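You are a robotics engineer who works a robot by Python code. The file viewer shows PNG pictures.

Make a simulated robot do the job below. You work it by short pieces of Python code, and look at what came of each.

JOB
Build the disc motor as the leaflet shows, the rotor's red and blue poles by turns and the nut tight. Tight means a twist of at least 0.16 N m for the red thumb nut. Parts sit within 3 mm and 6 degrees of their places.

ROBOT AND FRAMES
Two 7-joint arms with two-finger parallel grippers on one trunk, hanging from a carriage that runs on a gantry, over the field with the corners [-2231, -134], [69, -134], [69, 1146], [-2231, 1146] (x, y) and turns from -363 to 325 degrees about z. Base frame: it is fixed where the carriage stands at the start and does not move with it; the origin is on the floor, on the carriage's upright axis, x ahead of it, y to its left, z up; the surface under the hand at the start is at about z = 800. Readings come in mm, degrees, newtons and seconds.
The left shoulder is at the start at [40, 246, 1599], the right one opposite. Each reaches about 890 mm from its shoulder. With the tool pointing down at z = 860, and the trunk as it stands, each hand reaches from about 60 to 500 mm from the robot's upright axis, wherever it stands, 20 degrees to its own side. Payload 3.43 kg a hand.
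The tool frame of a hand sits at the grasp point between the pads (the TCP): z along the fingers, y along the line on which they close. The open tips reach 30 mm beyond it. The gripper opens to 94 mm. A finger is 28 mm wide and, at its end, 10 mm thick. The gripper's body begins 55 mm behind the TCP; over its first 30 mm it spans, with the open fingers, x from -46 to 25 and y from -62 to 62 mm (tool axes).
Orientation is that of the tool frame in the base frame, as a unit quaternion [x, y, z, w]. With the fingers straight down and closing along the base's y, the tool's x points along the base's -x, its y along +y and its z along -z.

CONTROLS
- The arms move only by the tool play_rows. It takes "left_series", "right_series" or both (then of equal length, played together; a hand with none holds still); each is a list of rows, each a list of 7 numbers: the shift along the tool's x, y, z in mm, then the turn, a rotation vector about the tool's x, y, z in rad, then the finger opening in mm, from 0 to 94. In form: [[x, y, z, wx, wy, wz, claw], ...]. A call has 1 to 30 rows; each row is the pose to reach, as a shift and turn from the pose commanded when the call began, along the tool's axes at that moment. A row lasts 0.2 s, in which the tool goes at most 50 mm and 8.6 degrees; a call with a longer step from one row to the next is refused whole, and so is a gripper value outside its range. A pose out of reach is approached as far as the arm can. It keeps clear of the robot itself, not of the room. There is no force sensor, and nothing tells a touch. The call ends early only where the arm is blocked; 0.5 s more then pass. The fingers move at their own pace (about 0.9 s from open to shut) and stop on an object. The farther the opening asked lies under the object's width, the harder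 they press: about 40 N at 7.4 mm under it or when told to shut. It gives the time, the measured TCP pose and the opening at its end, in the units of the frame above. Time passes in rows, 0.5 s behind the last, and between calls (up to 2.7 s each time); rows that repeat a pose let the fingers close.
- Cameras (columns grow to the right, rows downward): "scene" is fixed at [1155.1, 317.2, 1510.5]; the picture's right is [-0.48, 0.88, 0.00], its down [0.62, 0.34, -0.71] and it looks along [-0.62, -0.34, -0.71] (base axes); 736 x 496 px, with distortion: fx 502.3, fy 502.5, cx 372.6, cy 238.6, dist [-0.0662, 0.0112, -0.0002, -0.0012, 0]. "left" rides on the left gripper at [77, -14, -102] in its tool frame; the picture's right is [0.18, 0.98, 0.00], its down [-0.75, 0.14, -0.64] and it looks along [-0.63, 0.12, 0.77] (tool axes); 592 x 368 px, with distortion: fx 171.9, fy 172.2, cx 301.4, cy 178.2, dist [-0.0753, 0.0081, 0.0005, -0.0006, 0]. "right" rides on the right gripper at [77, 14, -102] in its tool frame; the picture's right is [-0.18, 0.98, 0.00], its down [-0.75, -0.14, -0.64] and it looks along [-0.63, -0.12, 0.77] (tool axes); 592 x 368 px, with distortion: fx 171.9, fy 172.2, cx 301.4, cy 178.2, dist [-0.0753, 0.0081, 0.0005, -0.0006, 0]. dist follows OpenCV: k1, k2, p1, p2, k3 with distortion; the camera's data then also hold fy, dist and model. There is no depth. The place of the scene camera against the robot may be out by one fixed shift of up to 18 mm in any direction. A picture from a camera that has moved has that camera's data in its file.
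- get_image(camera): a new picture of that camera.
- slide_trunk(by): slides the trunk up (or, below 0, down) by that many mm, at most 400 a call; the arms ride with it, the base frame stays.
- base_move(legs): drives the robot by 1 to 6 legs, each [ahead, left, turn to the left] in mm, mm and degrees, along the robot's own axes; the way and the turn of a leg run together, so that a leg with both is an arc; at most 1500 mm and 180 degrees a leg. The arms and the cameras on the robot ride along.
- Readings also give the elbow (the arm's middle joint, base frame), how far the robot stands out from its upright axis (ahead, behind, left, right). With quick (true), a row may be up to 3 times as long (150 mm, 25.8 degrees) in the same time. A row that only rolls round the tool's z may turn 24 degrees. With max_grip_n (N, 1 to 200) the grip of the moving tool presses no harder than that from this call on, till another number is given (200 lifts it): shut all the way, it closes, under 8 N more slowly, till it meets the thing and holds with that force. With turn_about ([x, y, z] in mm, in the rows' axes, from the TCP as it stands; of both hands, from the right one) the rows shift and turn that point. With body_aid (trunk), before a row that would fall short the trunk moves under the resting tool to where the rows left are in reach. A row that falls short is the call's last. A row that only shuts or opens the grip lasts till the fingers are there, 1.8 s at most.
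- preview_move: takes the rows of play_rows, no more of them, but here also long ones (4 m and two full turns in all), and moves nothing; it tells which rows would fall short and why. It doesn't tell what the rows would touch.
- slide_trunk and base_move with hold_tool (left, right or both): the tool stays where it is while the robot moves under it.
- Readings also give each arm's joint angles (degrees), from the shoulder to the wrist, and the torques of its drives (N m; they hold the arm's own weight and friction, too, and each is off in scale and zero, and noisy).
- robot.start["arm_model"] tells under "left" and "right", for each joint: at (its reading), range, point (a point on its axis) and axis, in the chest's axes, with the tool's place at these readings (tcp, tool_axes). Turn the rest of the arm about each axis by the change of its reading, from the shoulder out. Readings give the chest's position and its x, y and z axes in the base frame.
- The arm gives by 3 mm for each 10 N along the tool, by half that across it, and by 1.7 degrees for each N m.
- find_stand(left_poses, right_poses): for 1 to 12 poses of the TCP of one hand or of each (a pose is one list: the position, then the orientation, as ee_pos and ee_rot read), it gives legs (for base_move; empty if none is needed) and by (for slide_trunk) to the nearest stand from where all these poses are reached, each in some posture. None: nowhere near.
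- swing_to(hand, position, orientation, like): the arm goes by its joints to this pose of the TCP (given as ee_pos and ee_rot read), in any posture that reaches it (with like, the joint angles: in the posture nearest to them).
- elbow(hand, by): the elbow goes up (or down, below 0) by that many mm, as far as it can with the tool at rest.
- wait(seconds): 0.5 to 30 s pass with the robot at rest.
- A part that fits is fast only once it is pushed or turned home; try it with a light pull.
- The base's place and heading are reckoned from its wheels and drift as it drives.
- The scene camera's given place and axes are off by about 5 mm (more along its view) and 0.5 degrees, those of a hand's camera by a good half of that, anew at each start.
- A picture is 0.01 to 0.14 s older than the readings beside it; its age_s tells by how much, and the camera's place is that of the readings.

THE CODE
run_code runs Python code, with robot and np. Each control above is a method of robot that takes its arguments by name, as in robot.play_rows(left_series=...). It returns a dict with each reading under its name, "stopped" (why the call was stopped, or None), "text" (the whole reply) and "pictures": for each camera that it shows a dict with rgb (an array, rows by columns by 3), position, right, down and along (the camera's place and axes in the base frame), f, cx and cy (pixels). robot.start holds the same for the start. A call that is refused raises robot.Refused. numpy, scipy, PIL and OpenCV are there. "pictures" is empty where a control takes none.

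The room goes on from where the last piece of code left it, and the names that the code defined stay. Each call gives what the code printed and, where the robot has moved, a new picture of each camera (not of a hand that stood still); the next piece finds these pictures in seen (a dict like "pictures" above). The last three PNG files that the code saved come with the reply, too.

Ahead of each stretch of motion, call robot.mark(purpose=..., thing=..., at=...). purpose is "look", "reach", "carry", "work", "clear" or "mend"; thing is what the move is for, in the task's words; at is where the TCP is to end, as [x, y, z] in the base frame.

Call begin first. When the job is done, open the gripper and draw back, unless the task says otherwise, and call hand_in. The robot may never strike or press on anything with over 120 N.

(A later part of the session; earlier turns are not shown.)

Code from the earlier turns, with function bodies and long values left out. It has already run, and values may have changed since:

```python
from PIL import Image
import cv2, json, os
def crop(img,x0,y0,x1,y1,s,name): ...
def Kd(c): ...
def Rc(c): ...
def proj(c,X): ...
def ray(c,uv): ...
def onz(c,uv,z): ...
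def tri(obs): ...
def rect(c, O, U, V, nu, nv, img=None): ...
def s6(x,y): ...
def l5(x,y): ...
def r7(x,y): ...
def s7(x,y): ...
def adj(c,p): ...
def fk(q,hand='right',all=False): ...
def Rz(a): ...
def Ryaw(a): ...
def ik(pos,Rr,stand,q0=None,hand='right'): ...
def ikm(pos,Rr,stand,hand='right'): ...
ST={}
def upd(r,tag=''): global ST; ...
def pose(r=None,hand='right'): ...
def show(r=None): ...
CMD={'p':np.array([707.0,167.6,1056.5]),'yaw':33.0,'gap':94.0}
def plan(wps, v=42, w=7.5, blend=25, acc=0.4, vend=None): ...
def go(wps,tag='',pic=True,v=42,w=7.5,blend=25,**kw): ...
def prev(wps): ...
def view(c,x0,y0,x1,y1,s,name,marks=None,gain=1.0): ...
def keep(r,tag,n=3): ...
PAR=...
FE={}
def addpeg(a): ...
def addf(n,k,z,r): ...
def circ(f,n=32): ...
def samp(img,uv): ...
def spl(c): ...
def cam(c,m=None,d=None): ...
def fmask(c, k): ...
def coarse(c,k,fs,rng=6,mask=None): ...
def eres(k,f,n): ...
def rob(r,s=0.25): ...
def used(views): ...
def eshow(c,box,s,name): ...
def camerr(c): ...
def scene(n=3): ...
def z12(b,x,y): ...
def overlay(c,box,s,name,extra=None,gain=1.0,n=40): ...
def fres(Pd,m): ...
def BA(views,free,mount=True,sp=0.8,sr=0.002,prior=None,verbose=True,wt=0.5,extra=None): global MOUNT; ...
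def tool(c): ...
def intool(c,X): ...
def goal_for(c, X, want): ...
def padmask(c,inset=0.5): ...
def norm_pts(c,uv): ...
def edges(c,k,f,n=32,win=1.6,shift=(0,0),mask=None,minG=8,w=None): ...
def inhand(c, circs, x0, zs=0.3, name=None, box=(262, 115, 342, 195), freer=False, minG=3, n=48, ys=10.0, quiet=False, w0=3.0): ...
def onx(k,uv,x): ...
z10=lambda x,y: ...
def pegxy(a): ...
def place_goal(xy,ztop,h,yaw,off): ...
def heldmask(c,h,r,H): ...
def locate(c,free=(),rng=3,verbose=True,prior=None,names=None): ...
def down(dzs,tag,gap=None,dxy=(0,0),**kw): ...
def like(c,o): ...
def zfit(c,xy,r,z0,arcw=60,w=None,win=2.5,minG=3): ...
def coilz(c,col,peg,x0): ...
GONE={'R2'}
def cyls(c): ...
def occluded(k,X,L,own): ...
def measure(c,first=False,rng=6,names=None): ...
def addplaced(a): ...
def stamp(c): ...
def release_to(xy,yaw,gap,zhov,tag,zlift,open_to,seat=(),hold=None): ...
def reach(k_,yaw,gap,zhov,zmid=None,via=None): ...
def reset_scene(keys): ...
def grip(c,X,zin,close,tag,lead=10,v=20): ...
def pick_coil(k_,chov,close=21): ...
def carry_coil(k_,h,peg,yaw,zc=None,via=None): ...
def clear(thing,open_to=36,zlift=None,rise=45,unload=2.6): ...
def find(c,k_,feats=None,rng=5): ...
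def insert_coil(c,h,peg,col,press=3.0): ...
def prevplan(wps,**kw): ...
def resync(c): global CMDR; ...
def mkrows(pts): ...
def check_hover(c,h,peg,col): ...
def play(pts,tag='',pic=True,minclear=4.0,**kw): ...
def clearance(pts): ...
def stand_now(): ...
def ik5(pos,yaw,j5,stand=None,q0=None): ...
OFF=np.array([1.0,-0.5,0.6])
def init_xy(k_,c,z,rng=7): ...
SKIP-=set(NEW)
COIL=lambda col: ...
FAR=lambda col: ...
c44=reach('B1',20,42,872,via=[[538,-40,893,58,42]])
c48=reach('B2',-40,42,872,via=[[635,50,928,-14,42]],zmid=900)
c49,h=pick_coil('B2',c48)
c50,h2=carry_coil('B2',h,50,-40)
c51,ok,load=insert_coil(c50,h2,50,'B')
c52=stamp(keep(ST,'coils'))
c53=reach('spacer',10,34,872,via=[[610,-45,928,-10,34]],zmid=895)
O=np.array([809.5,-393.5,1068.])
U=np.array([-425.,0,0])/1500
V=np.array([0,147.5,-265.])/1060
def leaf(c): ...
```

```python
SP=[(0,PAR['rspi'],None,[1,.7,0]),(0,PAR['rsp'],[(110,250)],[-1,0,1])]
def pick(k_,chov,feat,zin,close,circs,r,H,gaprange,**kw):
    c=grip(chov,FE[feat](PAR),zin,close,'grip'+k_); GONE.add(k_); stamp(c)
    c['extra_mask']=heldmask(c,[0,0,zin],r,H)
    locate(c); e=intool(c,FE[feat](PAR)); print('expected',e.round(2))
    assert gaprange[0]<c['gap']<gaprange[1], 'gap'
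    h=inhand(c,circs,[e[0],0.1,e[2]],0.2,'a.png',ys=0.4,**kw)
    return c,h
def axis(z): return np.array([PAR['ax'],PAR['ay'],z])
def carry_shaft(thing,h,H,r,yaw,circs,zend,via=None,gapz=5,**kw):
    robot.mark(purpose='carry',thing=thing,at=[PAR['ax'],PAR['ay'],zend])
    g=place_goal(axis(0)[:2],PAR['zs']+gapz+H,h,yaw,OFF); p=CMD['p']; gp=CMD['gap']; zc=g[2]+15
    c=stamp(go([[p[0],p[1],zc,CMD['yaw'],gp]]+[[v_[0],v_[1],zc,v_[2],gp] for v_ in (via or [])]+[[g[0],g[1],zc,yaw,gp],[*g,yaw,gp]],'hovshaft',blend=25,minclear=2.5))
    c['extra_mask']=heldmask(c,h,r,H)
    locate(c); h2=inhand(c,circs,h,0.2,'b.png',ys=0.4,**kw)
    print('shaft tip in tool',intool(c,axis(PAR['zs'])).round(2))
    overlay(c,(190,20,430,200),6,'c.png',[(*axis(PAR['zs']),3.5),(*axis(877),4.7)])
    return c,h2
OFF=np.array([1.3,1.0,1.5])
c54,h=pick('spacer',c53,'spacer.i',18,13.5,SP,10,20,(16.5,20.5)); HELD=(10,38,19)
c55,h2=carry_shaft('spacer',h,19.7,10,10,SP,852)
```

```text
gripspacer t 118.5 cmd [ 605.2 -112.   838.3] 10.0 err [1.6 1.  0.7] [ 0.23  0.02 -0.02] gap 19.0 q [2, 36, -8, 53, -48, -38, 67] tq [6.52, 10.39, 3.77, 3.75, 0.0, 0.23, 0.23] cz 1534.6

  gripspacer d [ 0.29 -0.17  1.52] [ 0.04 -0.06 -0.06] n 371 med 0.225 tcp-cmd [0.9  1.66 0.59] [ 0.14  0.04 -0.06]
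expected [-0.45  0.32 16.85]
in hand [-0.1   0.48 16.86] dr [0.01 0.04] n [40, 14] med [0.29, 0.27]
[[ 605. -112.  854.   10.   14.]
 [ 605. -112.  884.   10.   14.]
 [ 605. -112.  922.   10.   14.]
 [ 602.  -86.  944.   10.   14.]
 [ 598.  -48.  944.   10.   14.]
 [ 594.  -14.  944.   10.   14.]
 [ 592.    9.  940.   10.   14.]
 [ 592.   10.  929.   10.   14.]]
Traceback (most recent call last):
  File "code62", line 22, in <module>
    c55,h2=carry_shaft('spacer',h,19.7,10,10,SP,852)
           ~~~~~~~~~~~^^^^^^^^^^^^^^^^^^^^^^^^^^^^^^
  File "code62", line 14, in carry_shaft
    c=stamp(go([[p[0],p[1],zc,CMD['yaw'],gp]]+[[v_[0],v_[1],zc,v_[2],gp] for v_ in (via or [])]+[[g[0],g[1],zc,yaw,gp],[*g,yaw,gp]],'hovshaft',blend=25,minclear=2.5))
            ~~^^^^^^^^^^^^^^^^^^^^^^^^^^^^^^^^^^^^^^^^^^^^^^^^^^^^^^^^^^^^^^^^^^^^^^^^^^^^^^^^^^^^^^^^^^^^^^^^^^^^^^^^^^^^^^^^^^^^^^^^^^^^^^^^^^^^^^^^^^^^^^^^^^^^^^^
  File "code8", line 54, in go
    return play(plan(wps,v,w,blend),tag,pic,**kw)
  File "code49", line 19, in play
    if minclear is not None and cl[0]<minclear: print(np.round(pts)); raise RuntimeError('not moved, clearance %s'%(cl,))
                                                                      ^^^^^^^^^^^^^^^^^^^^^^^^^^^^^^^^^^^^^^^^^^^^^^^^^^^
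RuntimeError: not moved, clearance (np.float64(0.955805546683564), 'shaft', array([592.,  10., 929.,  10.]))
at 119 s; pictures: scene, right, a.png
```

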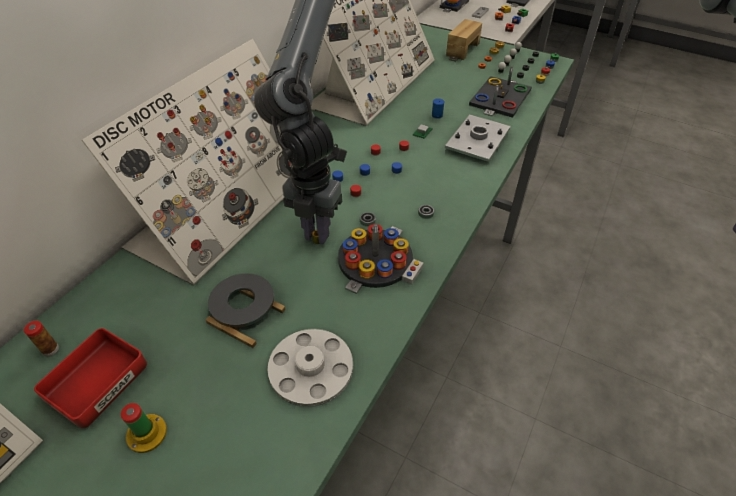

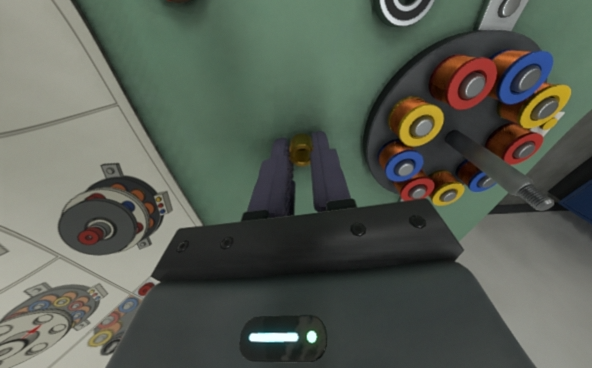

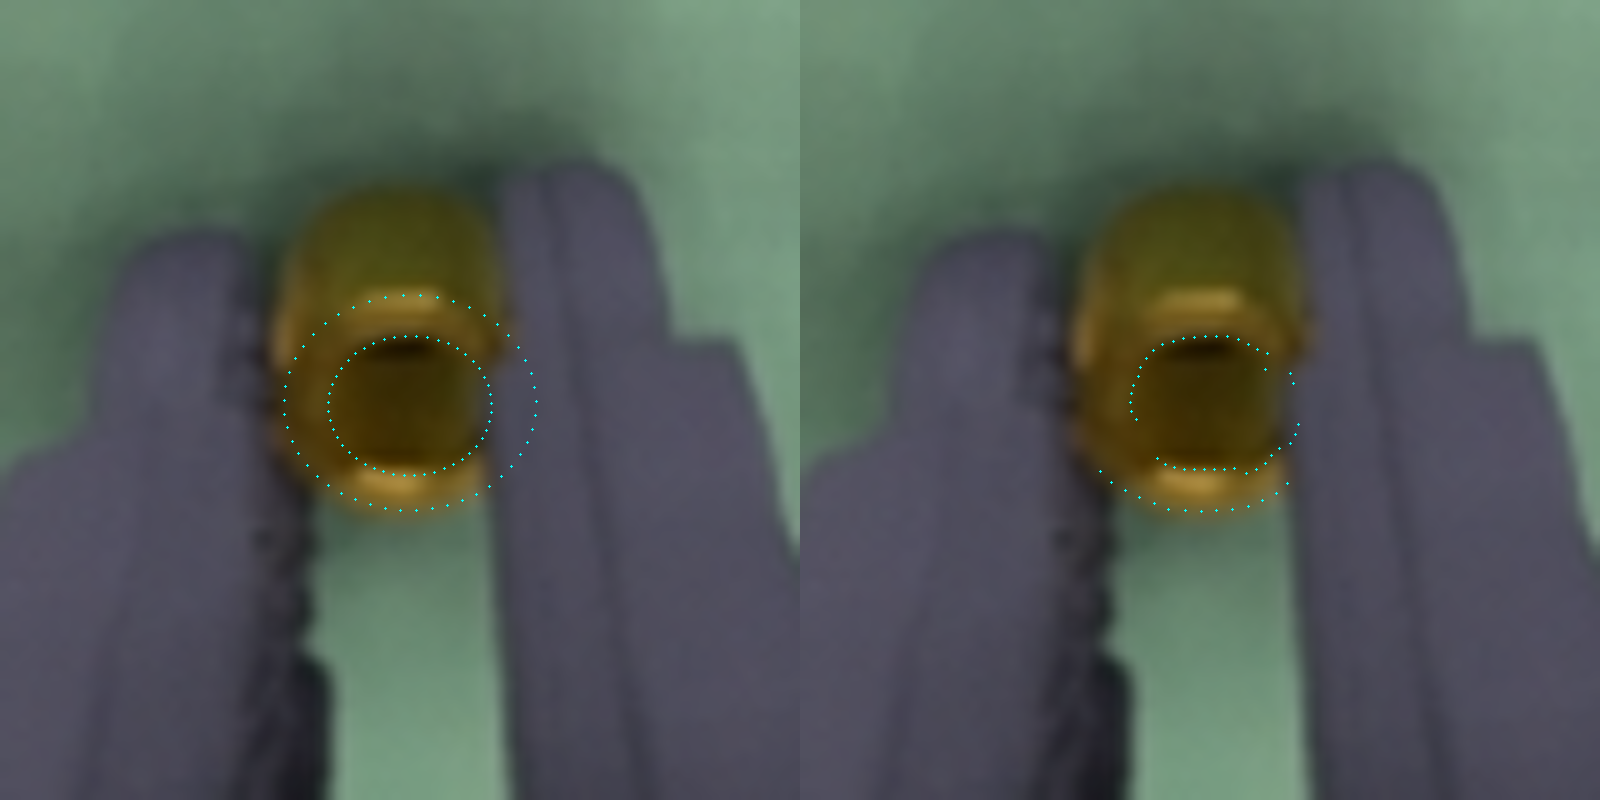

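```python
h[0]=-0.25; h[1]=0.1
HELD=(10,h[2]+19.7-OFF[2],19)
c55,h2=carry_shaft('spacer',h,19.7,10,10,SP,852)
```

```text
hovshaft t 120.6 cmd [591.7  10.6 929. ] 10.0 err [2.7 0.3 2.1] [ 0.23  0.02 -0.02] gap 19.0 q [4, 33, -8, 76, -69, -54, 94] tq [7.55, 8.44, 4.66, 5.42, 0.05, 0.27, 0.06] cz 1534.6

  hovshaft d [-0.11 -0.62  0.86] [-0.03  0.04 -0.03] n 572 med 0.195 tcp-cmd [ 1.76 -0.34  1.55] [ 0.25  0.19 -0.1 ]
in hand [-0.32  0.61 16.87] dr [-0.01 -0.01] n [29, 14] med [0.35, 0.39]
shaft tip in tool [-0.13  1.3  41.61]
at 121 s; pictures: scene, right, b.png, c.png
```

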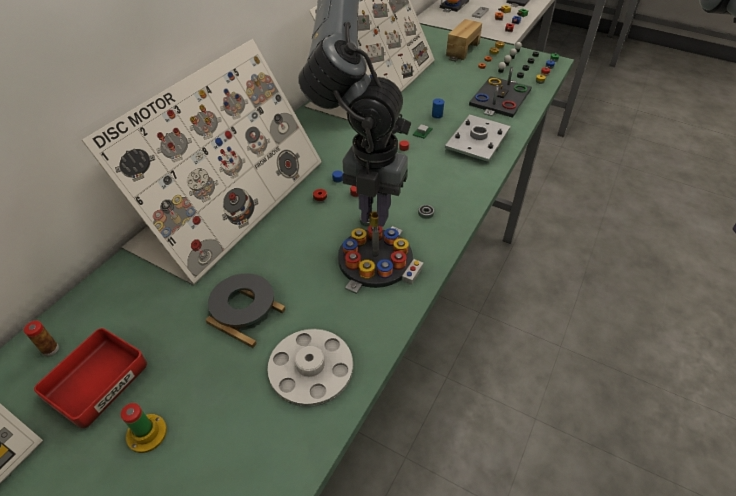

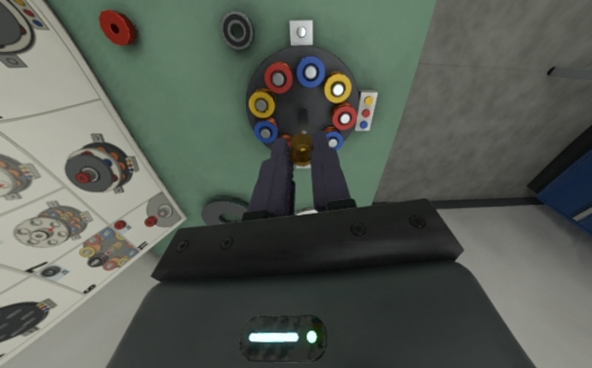

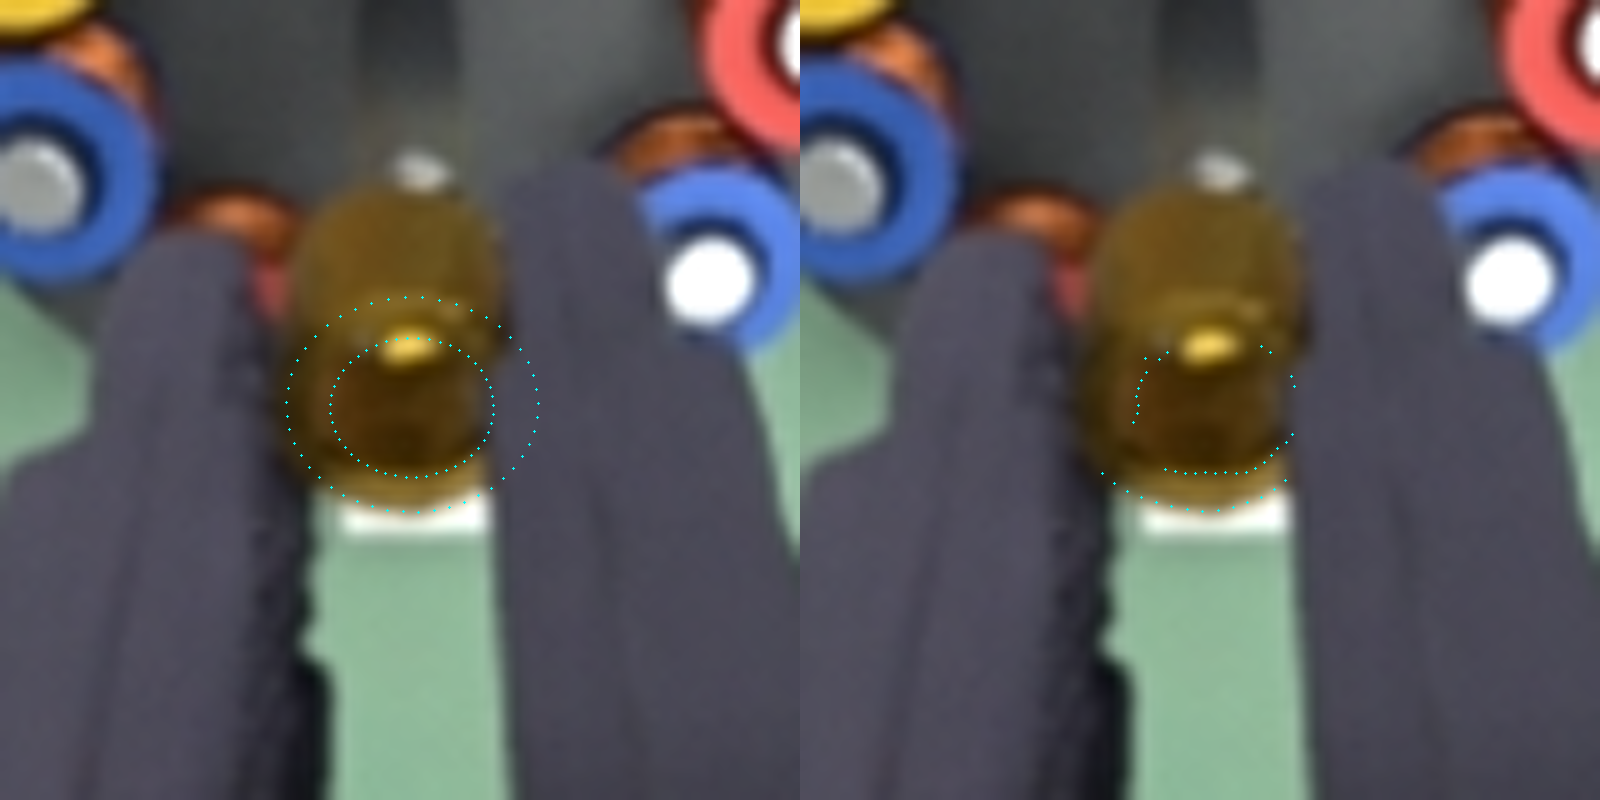

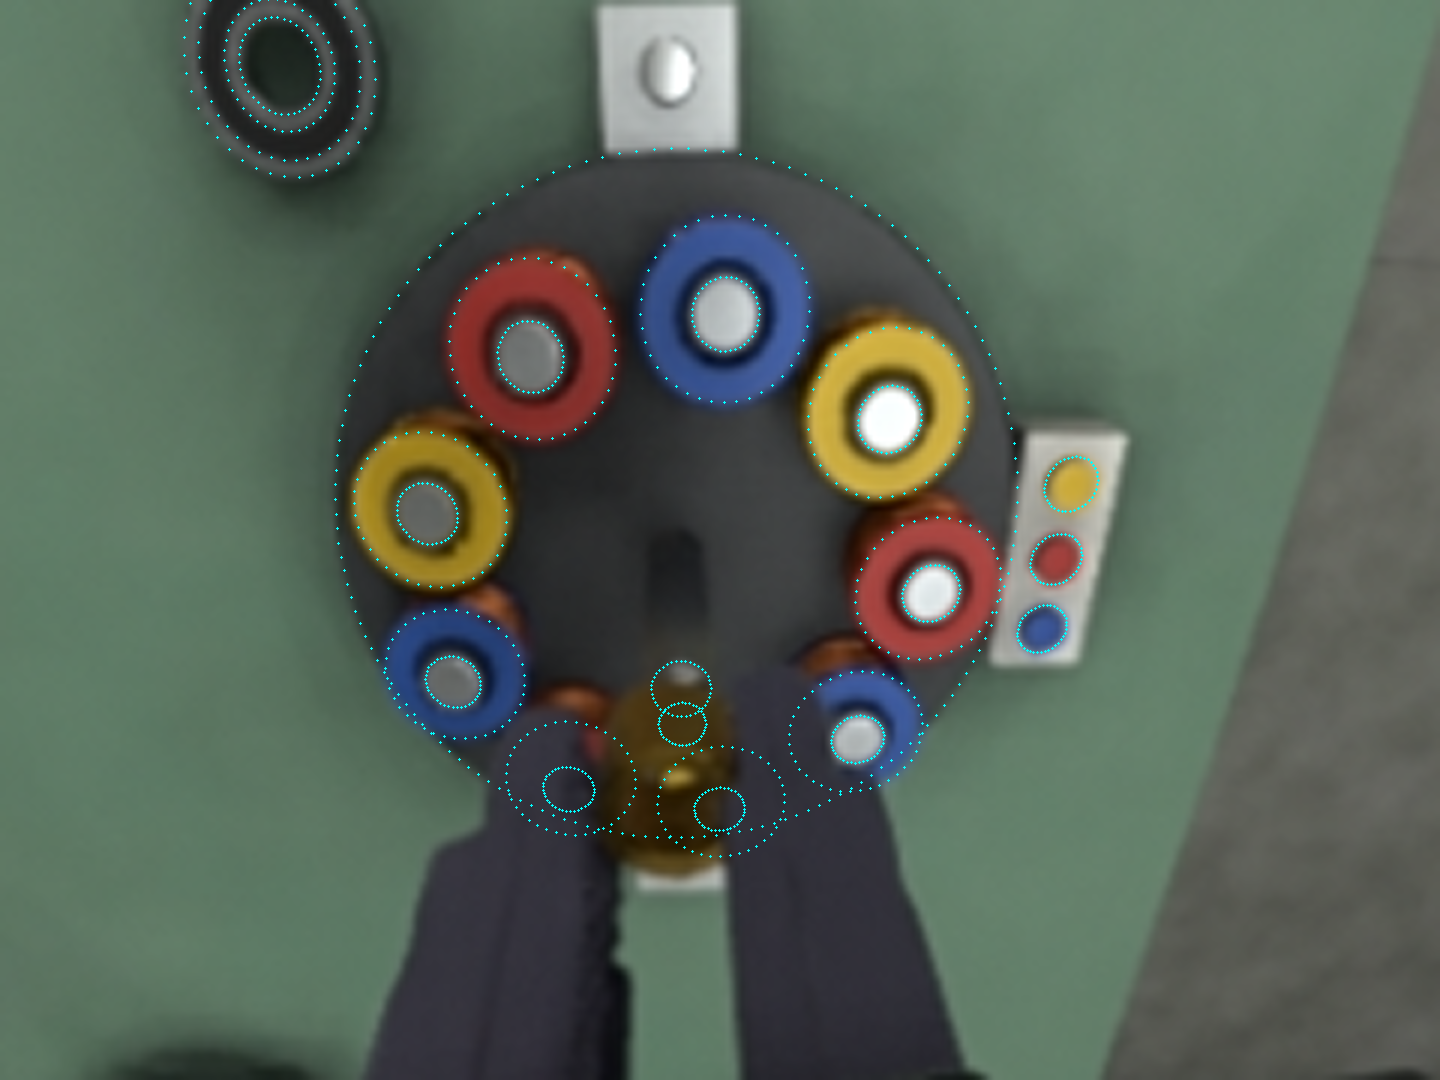

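```python
hs=np.array([-0.28,0.15,16.86])
def slide(c,h,H,ds,tag,lead=2.0,mask=None):
    g=goal_for(c,axis(PAR['zs']),h+[0,0,H+lead]); print('correction',(g-CMD['p']).round(2))
    assert np.linalg.norm((g-CMD['p'])[:2])<4.5
    c2=stamp(play([[g[0],g[1],g[2]-d,CMD['yaw'],CMD['gap']] for d in ds],tag,minclear=None)); c2['extra_mask']=c['extra_mask']
    locate(c2); print('shaft tip in tool',intool(c2,axis(PAR['zs'])).round(2),'part bottom z',(tool(c2)[0][2]-h[2]-H).round(2))
    return c2
c56=slide(c55,hs,19.7,[0,4,9,13,17,22],'sp1')
inhand(c56,SP[1:],hs,0.05,'a.png',ys=0.1)
```

```text
correction [-0.35  1.13 -3.04]
sp1 t 122.3 cmd [591.3  11.7 903.9] 10.0 err [2.2 0.3 1.9] [ 0.24 -0.09 -0.02] gap 19.0 q [4, 32, -10, 72, -62, -52, 89] tq [5.94, 7.33, 3.96, 5.32, -0.33, 0.06, 0.22] cz 1534.6

  sp1 d [-0.84 -1.02  0.47] [0.03 0.08 0.07] n 548 med 0.219 tcp-cmd [ 1.48 -0.11  1.45] [ 0.25  0.08 -0.07]
shaft tip in tool [-0.42 -0.02 16.46] part bottom z 868.8
in hand [-0.11  0.13 16.86] dr [0.01] n [10] med [0.43]
at 122 s; pictures: scene, right, a.png
```

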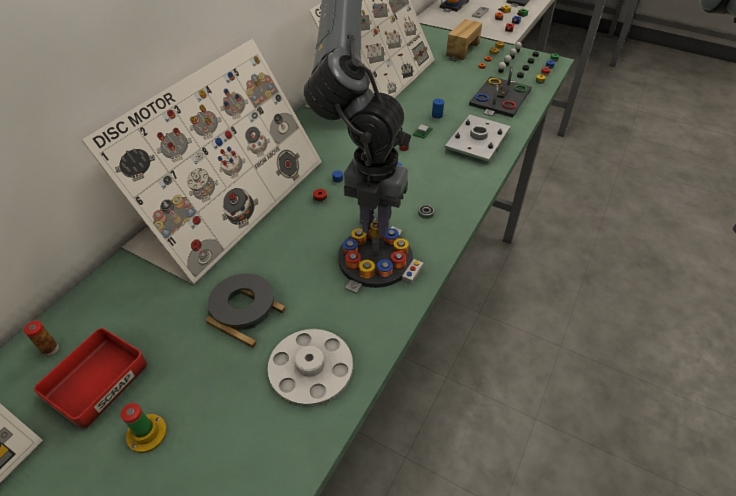

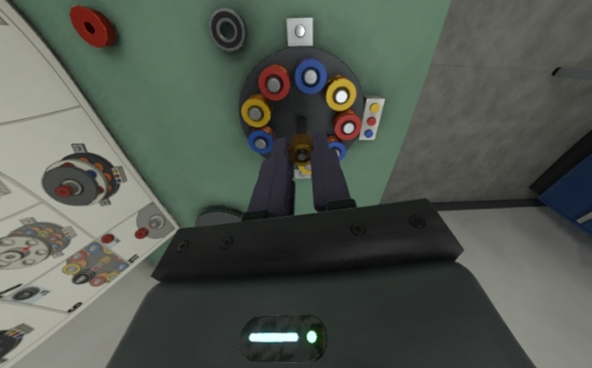

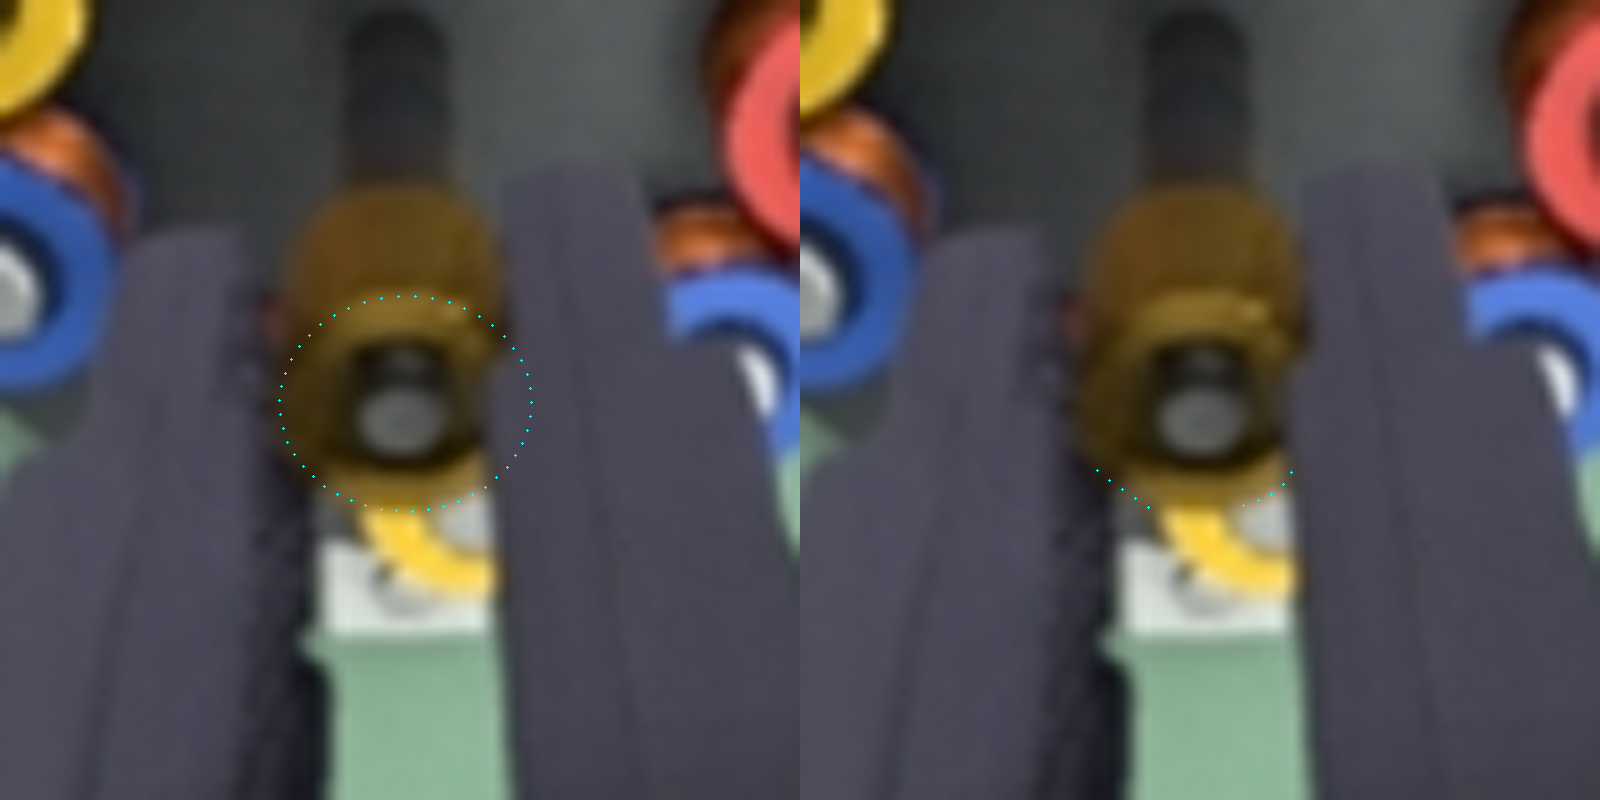

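```python
robot.mark(purpose='work',thing='spacer',at=[PAR['ax'],PAR['ay'],851])
c57=stamp(down([6,16,28,40,49,54,57],'sp2',minclear=None)); c57['extra_mask']=c55['extra_mask']
locate(c57); print('shaft tip in tool',intool(c57,axis(PAR['zs'])).round(2),'part bottom z',(tool(c57)[0][2]-hs[2]-19.7).round(2))
view(c57,242,90,362,210,8,'a.png',gain=1.7)
```

```text
sp2 t 123.9 cmd [591.3  11.7 846.9] 10.0 err [ 1.7 -0.3  4.6] [ 0.1   0.12 -0.02] gap 19.0 q [8, 30, -17, 60, -49, -47, 78] tq [7.28, 5.45, 2.65, 3.28, 0.6, 0.49, 0.19] cz 1534.9

  sp2 d [-0.76 -0.46  0.69] [-0.    0.09  0.02] n 442 med 0.29 tcp-cmd [1.51 0.02 3.79] [ 0.1   0.28 -0.04]
shaft tip in tool [-1.90e-01  3.00e-02 -3.82e+01] part bottom z 814.14
at 124 s; pictures: scene, right, a.png
```

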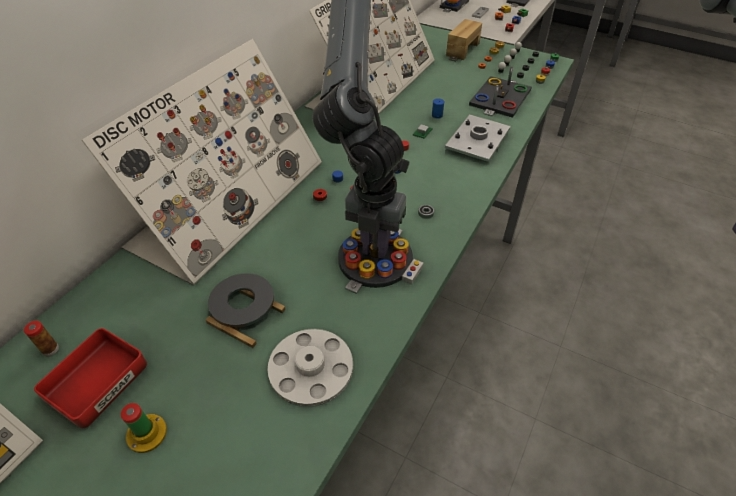

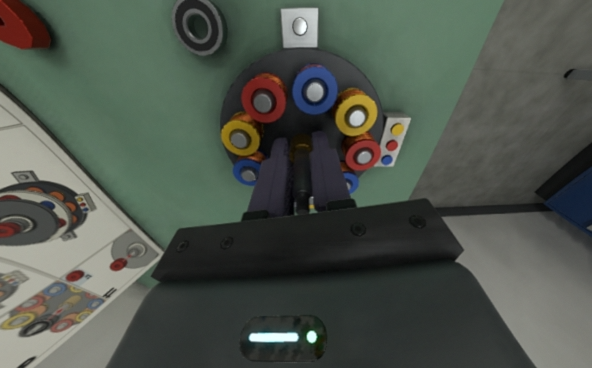

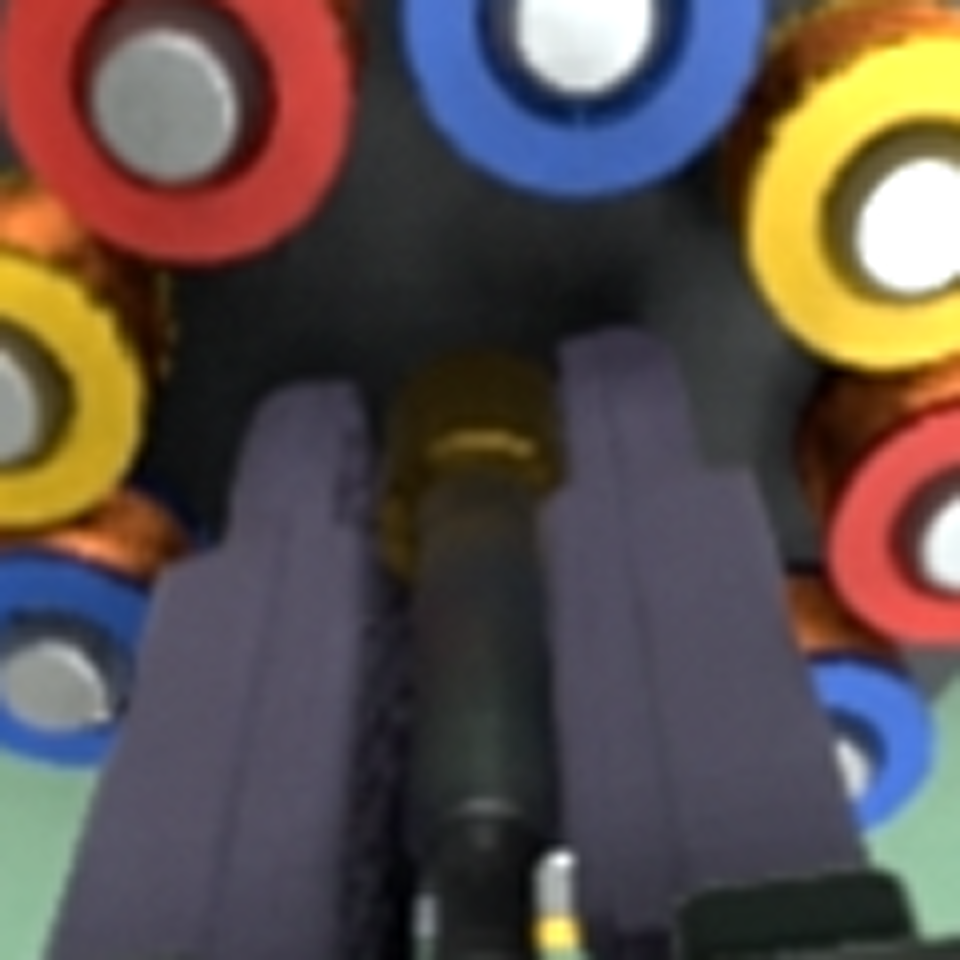

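```python
HELD=None
def clear(thing,open_to=36,zlift=None,rise=45,unload=2.6,**kw):
    p=CMD['p'].copy(); y0=CMD['yaw']; z1=p[2]+rise if zlift is None else zlift
    robot.mark(purpose='clear',thing=thing,at=[p[0],p[1],z1])
    pts=[]; sv=dict(CMD)
    if unload>0: p[2]+=unload; pts.append([*p,y0,CMD['gap']])
    pts.append([*p,y0,open_to]); CMD.update(p=p,gap=open_to)
    pts+=list(plan([[p[0],p[1],z1,y0,open_to]],v=40,acc=0.3)); CMD.update(sv)
    return play(pts,'clear',pic=False,**kw)
clear('spacer',open_to=28,zlift=927,unload=2.0,minclear=None)
c58=stamp(keep(ST,'spacer on'))
robot.mark(purpose='reach',thing='bearing',at=[PAR['brg1x'],PAR['brg1y'],833])
c59=reach('brg1',10,46,862,via=[[550,-20,927,10,46]],zmid=890)
find(c59,'brg1',rng=3); overlay(c59,(200,20,520,200),5,'a.png')
```

```text
clear t 126.2 cmd [591.3  11.7 927. ] 10.0 err [2.6 0.3 1. ] [ 0.12 -0.1  -0.02] gap 28.0 q [4, 32, -7, 76, -68, -55, 93] tq [8.76, 7.08, 4.17, 4.61, -0.09, 0.1, 0.22] cz 1534.6
hovbrg1 t 127.8 cmd [508.2 -53.7 860.5] 10.0 err [ 3.2 -0.8  2.1] [ 0.11  0.01 -0.02] gap 45.9 q [-13, 36, -9, 80, -49, -46, 83] tq [2.29, 7.73, 3.82, 4.55, 0.09, 0.12, 0.24] cz 1534.6
brg1x=509.46(0.17) brg1y=-52.37(0.17) brg2x=430.35(0.19) brg2y=41.73(0.22) mb1x=423.66(0.23) mb1y=-177.38(0.24) mr1x=446.90(0.19) mr1y=-117.50(0.20) nutx=496.78(0.23) nuty=-176.03(0.24)
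  hovbrg1 d [ 1.25  0.04 -0.33] [ 0.07 -0.1  -0.03] n 374 med 0.156 tcp-cmd [ 2.4  -1.48  1.22] [ 0.24  0.03 -0.07]
brg1 {'brg1.o': 32, 'brg1.a': 32, 'brg1.b': 32, 'brg1.i': 20} moved [-0.   0.3] in tool [ 0.61  2.72 49.36]
med 0.09
at 128 s; pictures: scene, right, a.png
```

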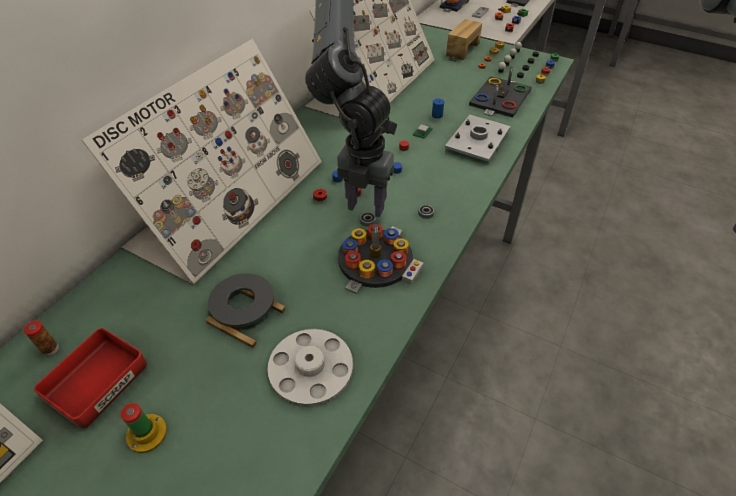

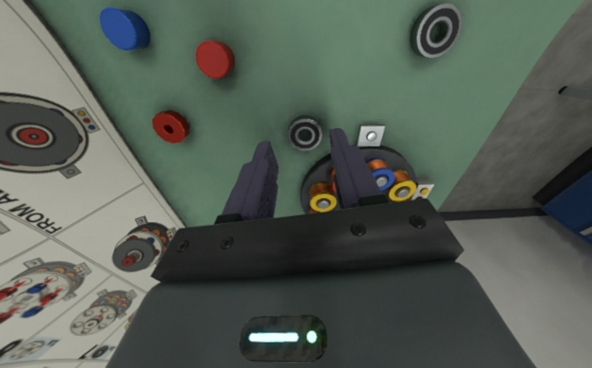

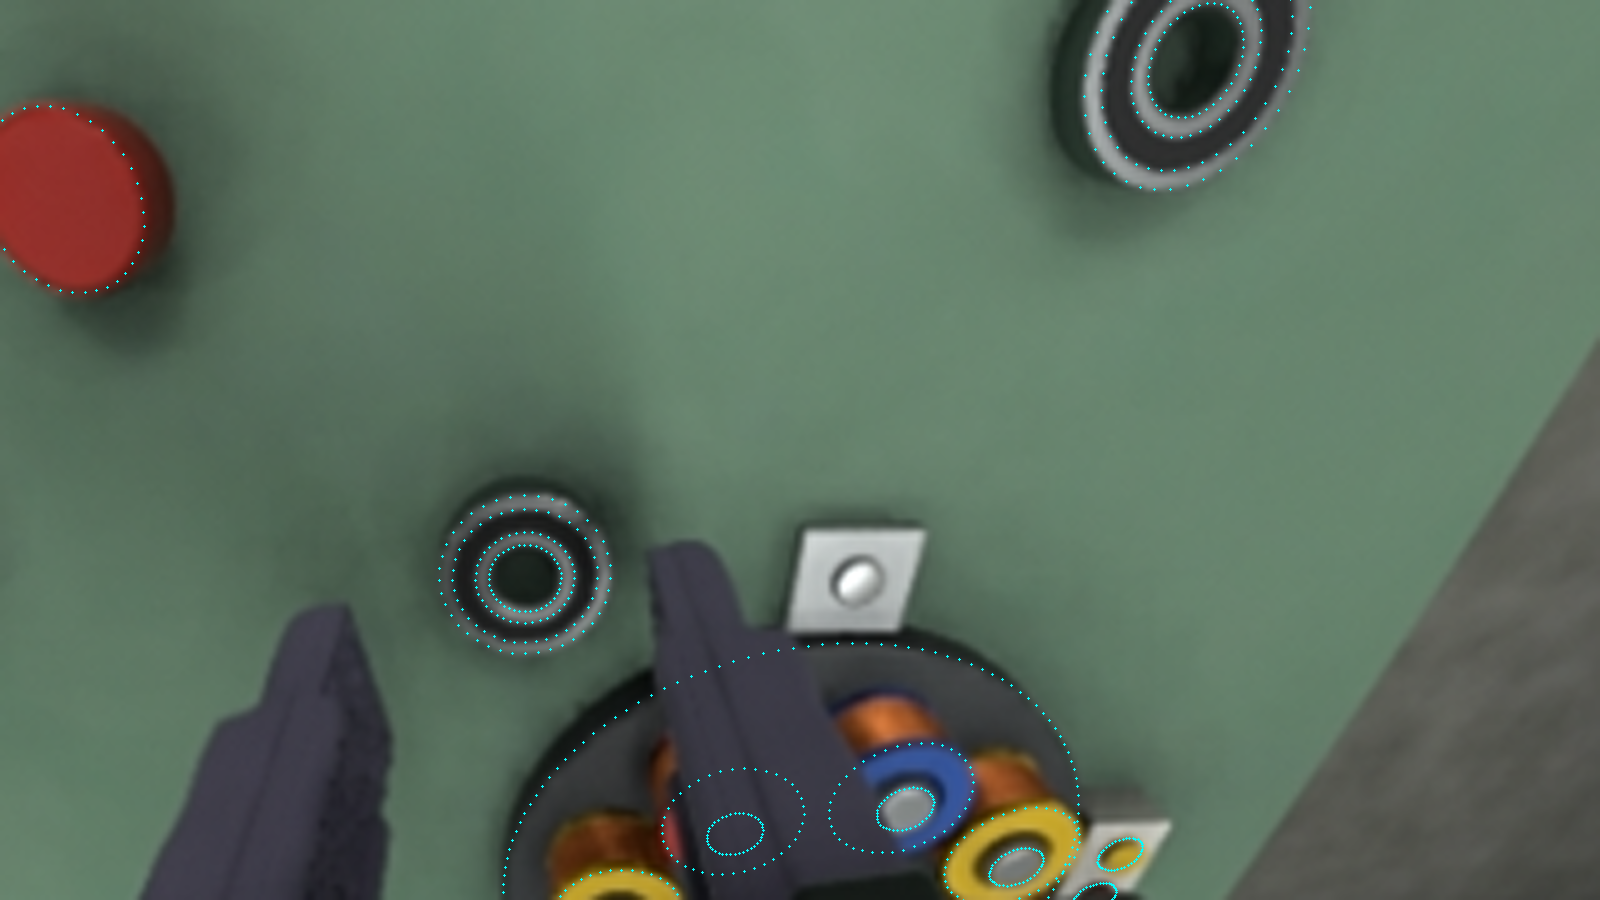

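```python
BR=[(0,PAR['rbi'],None,[1,1,1]),(0,PAR['rb2'],None,[-1,-1,-1]),(0,PAR['rb1'],[(-60,60),(120,240)],[1,1,1])]
c60,h=pick('brg1',c59,'brg1.i',21.5,26,BR,16,10,(29,33),w0=1.3,minG=2)
HELD=(16,h[2]+10-OFF[2],31)
c61,h2=carry_shaft('bearing',h,10,16,10,BR,866,w0=1.3,minG=2)
```

```text
gripbrg1 t 129.6 cmd [507.1 -51.  832.7] 10.0 err [2.1 0.8 1.9] [ 0.11  0.01 -0.02] gap 29.4 q [-11, 34, -12, 74, -44, -45, 78] tq [3.27, 7.62, 3.98, 4.04, -0.19, 0.26, 0.23] cz 1534.6

  gripbrg1 d [-0.24  0.94 -1.33] [0.09 0.03 0.02] n 184 med 0.222 tcp-cmd [1.85 0.86 1.9 ] [ 0.16  0.16 -0.09]
expected [-0.19 -2.38 22.16]
in hand [-0.35 -0.25 22.16] dr [-0.02 -0.01 -0.01] n [44, 48, 34] med [0.18, 0.07, 0.1]
hovshaft t 131.8 cmd [591.5  10.9 924.6] 10.0 err [-1.6  0.8  2.3] [ 0.11  0.01 -0.02] gap 29.3 q [3, 33, -8, 76, -68, -54, 94] tq [7.69, 7.79, 4.88, 5.46, 0.14, 0.15, 0.23] cz 1534.2

  hovshaft d [-0.48  0.4   0.72] [ 0.01  0.07 -0.13] n 436 med 0.197 tcp-cmd [-1.76  0.25  2.08] [ 0.14  0.14 -0.11]
in hand [-0.36 -0.28 22.17] dr [ 0.03  0.   -0.05] n [39, 48, 25] med [0.29, 0.06, 0.11]
shaft tip in tool [-3.56 -0.14 37.73]
at 132 s; pictures: scene, right, a.png, b.png, c.png
```

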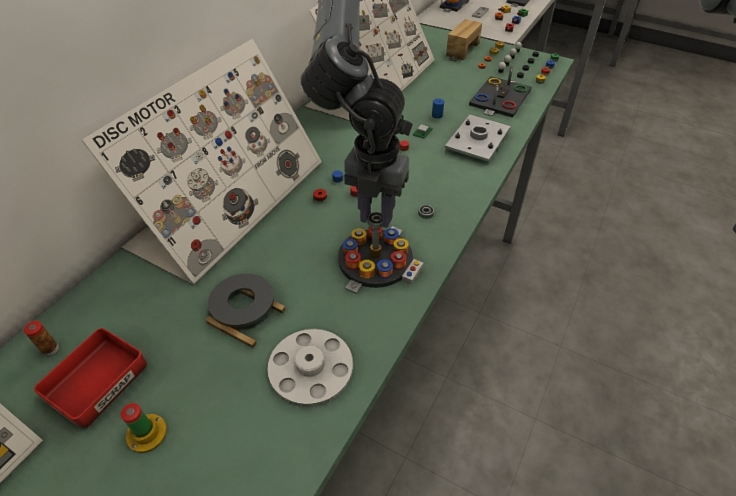

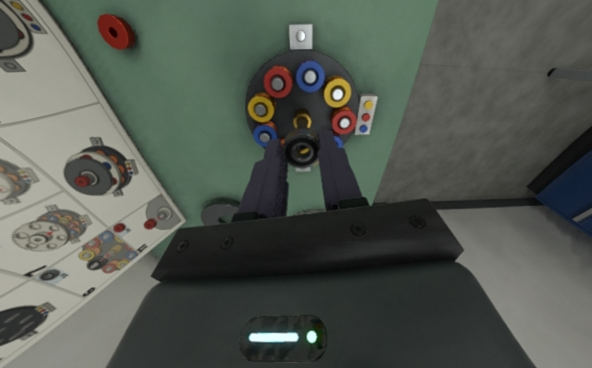

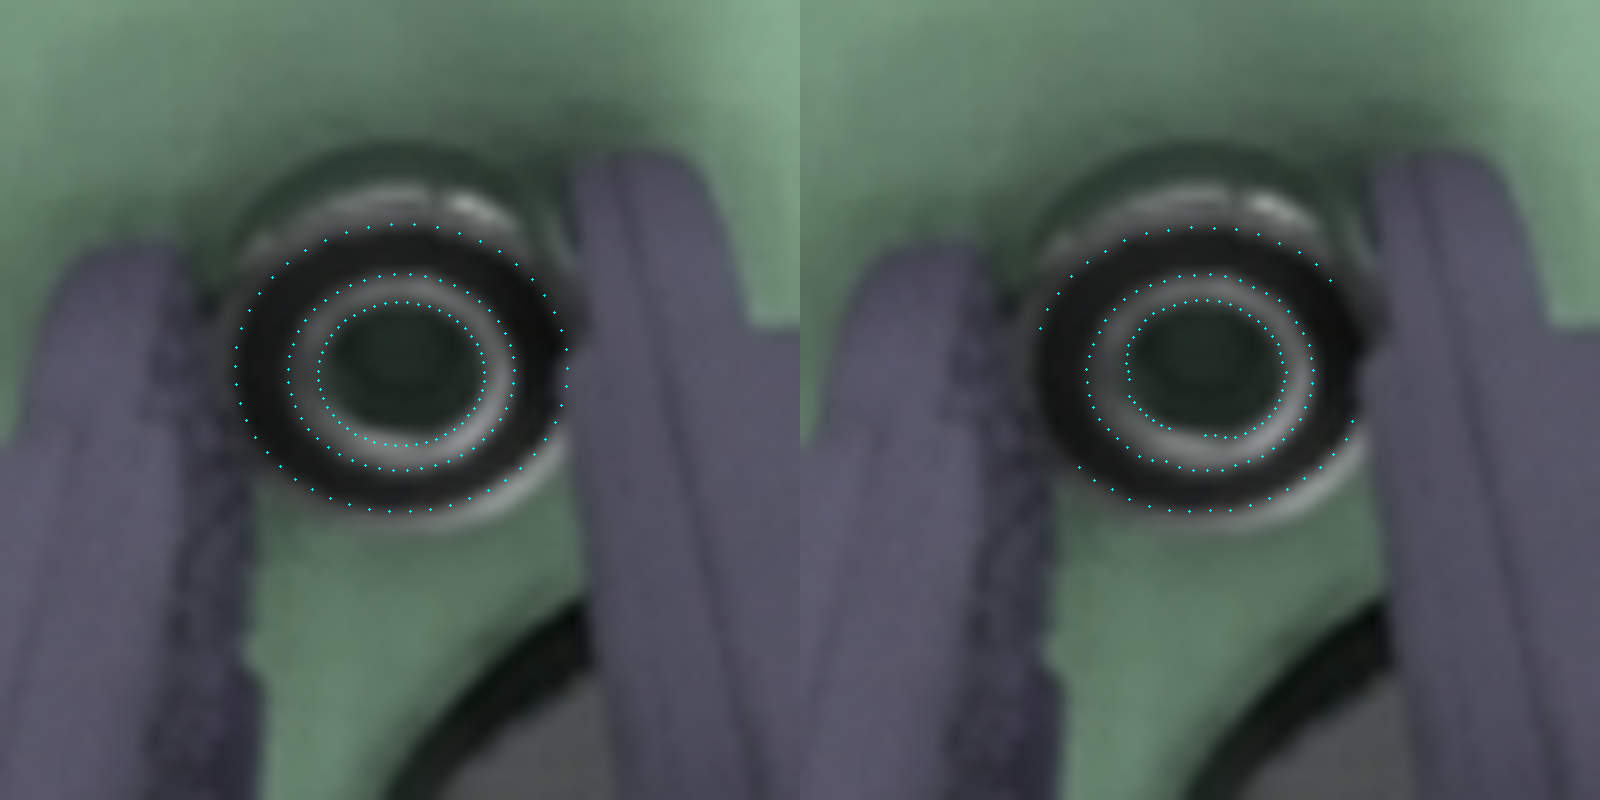

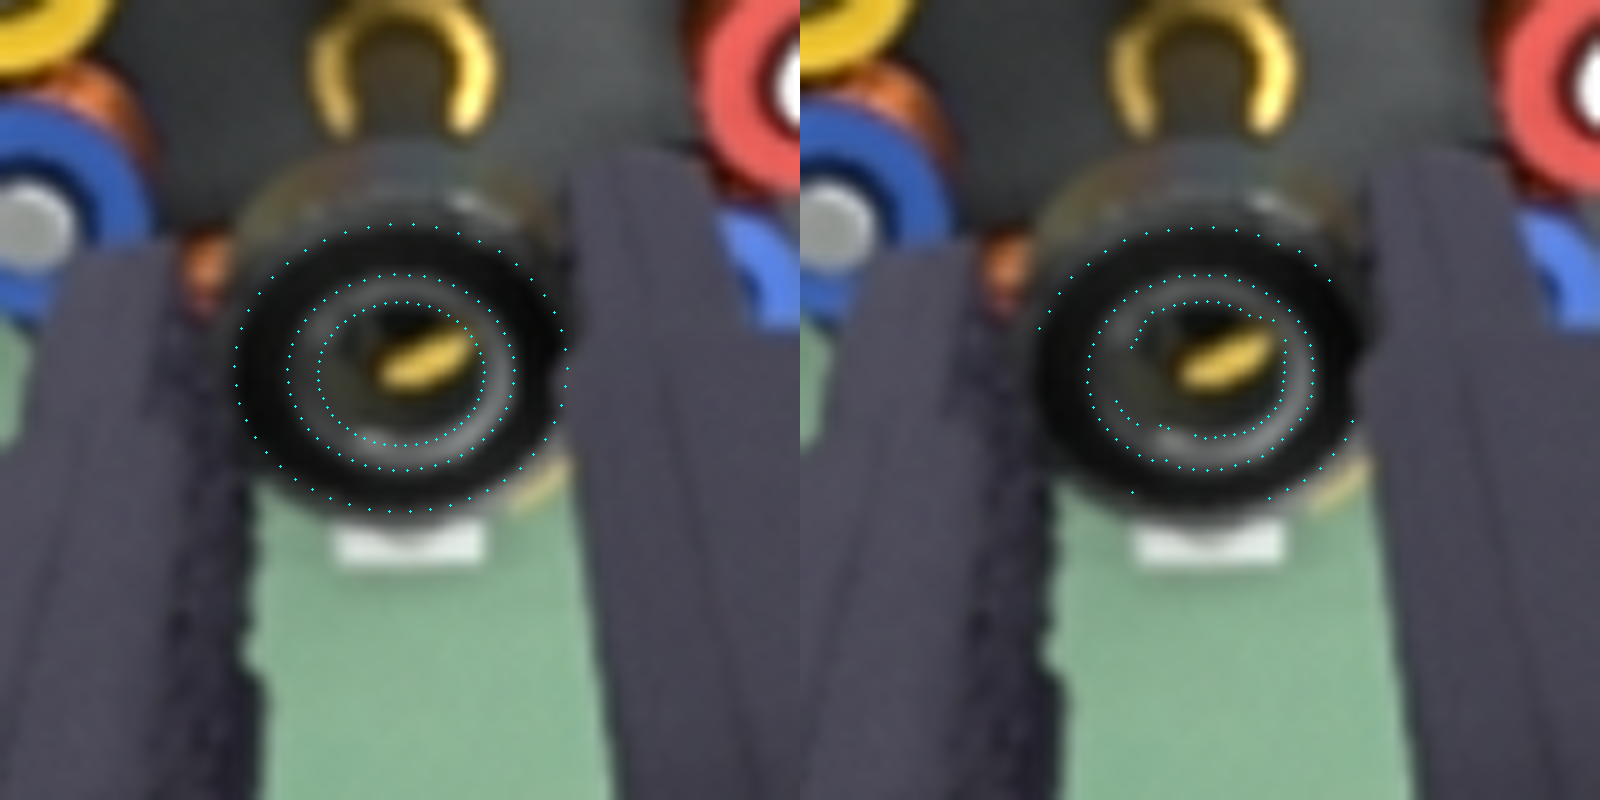

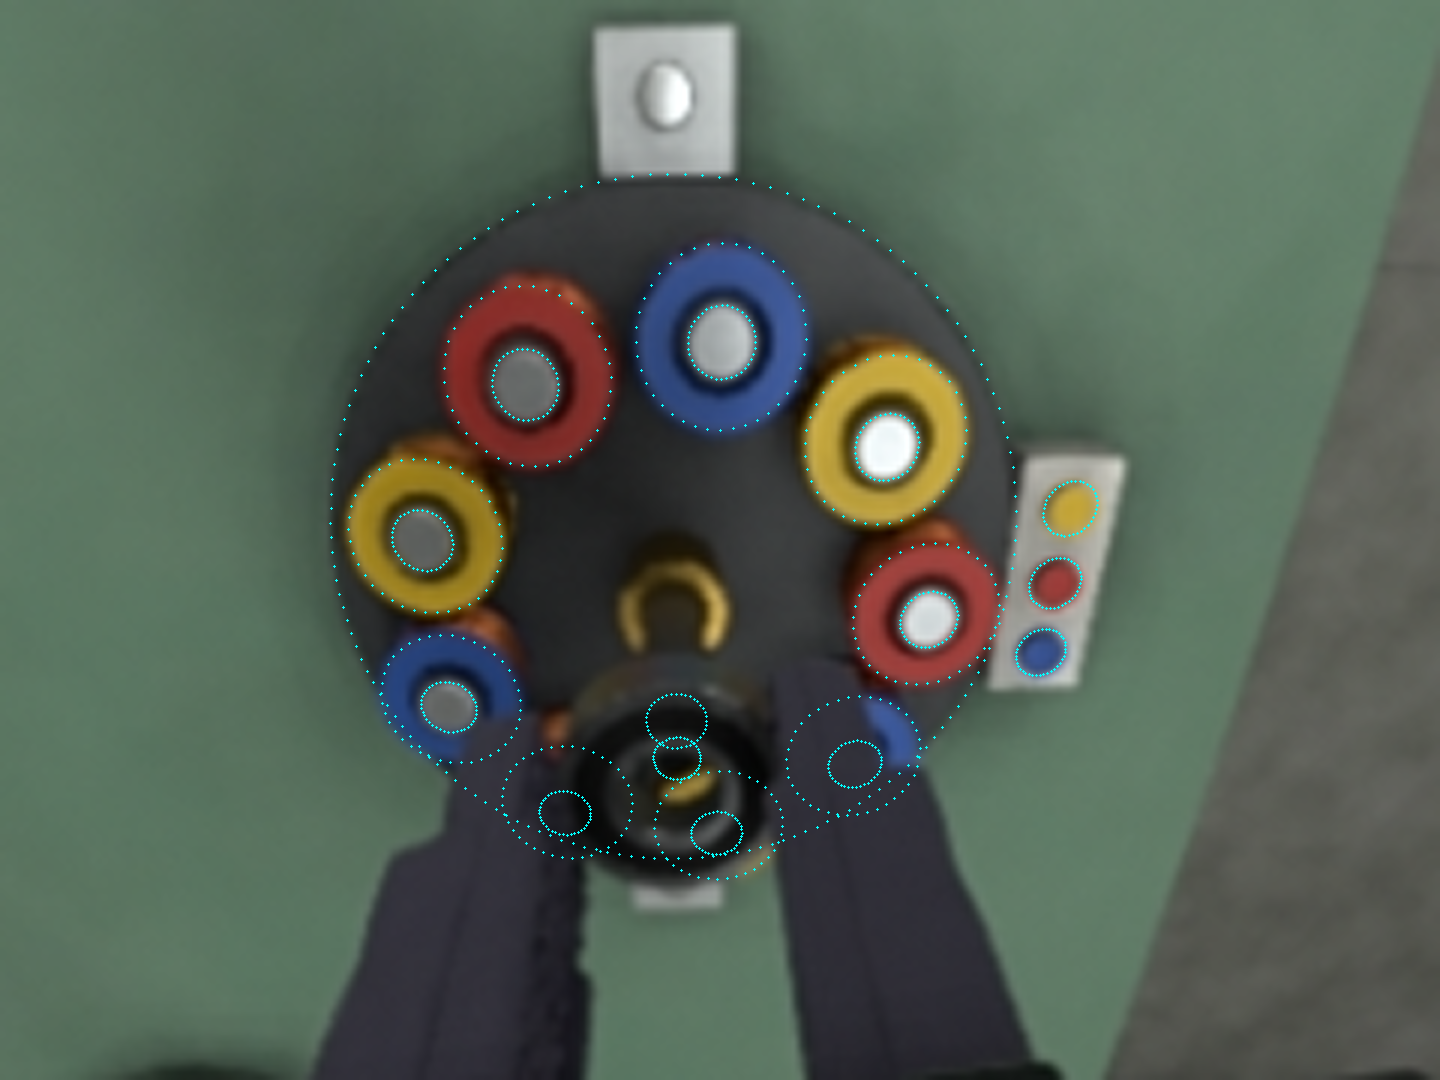

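```python
hb=h2.copy()
c62=slide(c61,hb,10,[-0.5,0.5,5,10],'b1',lead=2.5)
inhand(c62,BR[1:],hb,0.05,'a.png',w0=1.3,minG=2)
```

```text
correction [ 3.13  0.69 -3.07]
b1 t 132.9 cmd [594.6  11.6 911.5] 10.0 err [1.1 0.5 2.6] [ 0.11  0.01 -0.02] gap 29.3 q [4, 33, -10, 73, -65, -53, 91] tq [8.17, 8.43, 4.57, 5.29, 0.01, 0.25, 0.15] cz 1534.2

  b1 d [0.02 0.26 1.14] [ 0.05 -0.    0.02] n 442 med 0.208 tcp-cmd [0.28 0.55 2.36] [ 0.11  0.21 -0.05]
shaft tip in tool [ 1.69 -0.19 24.95] part bottom z 881.68
in hand [-0.38 -0.29 22.17] dr [-0.01 -0.05] n [48, 25] med [0.07, 0.11]
at 133 s; pictures: scene, right, a.png
```

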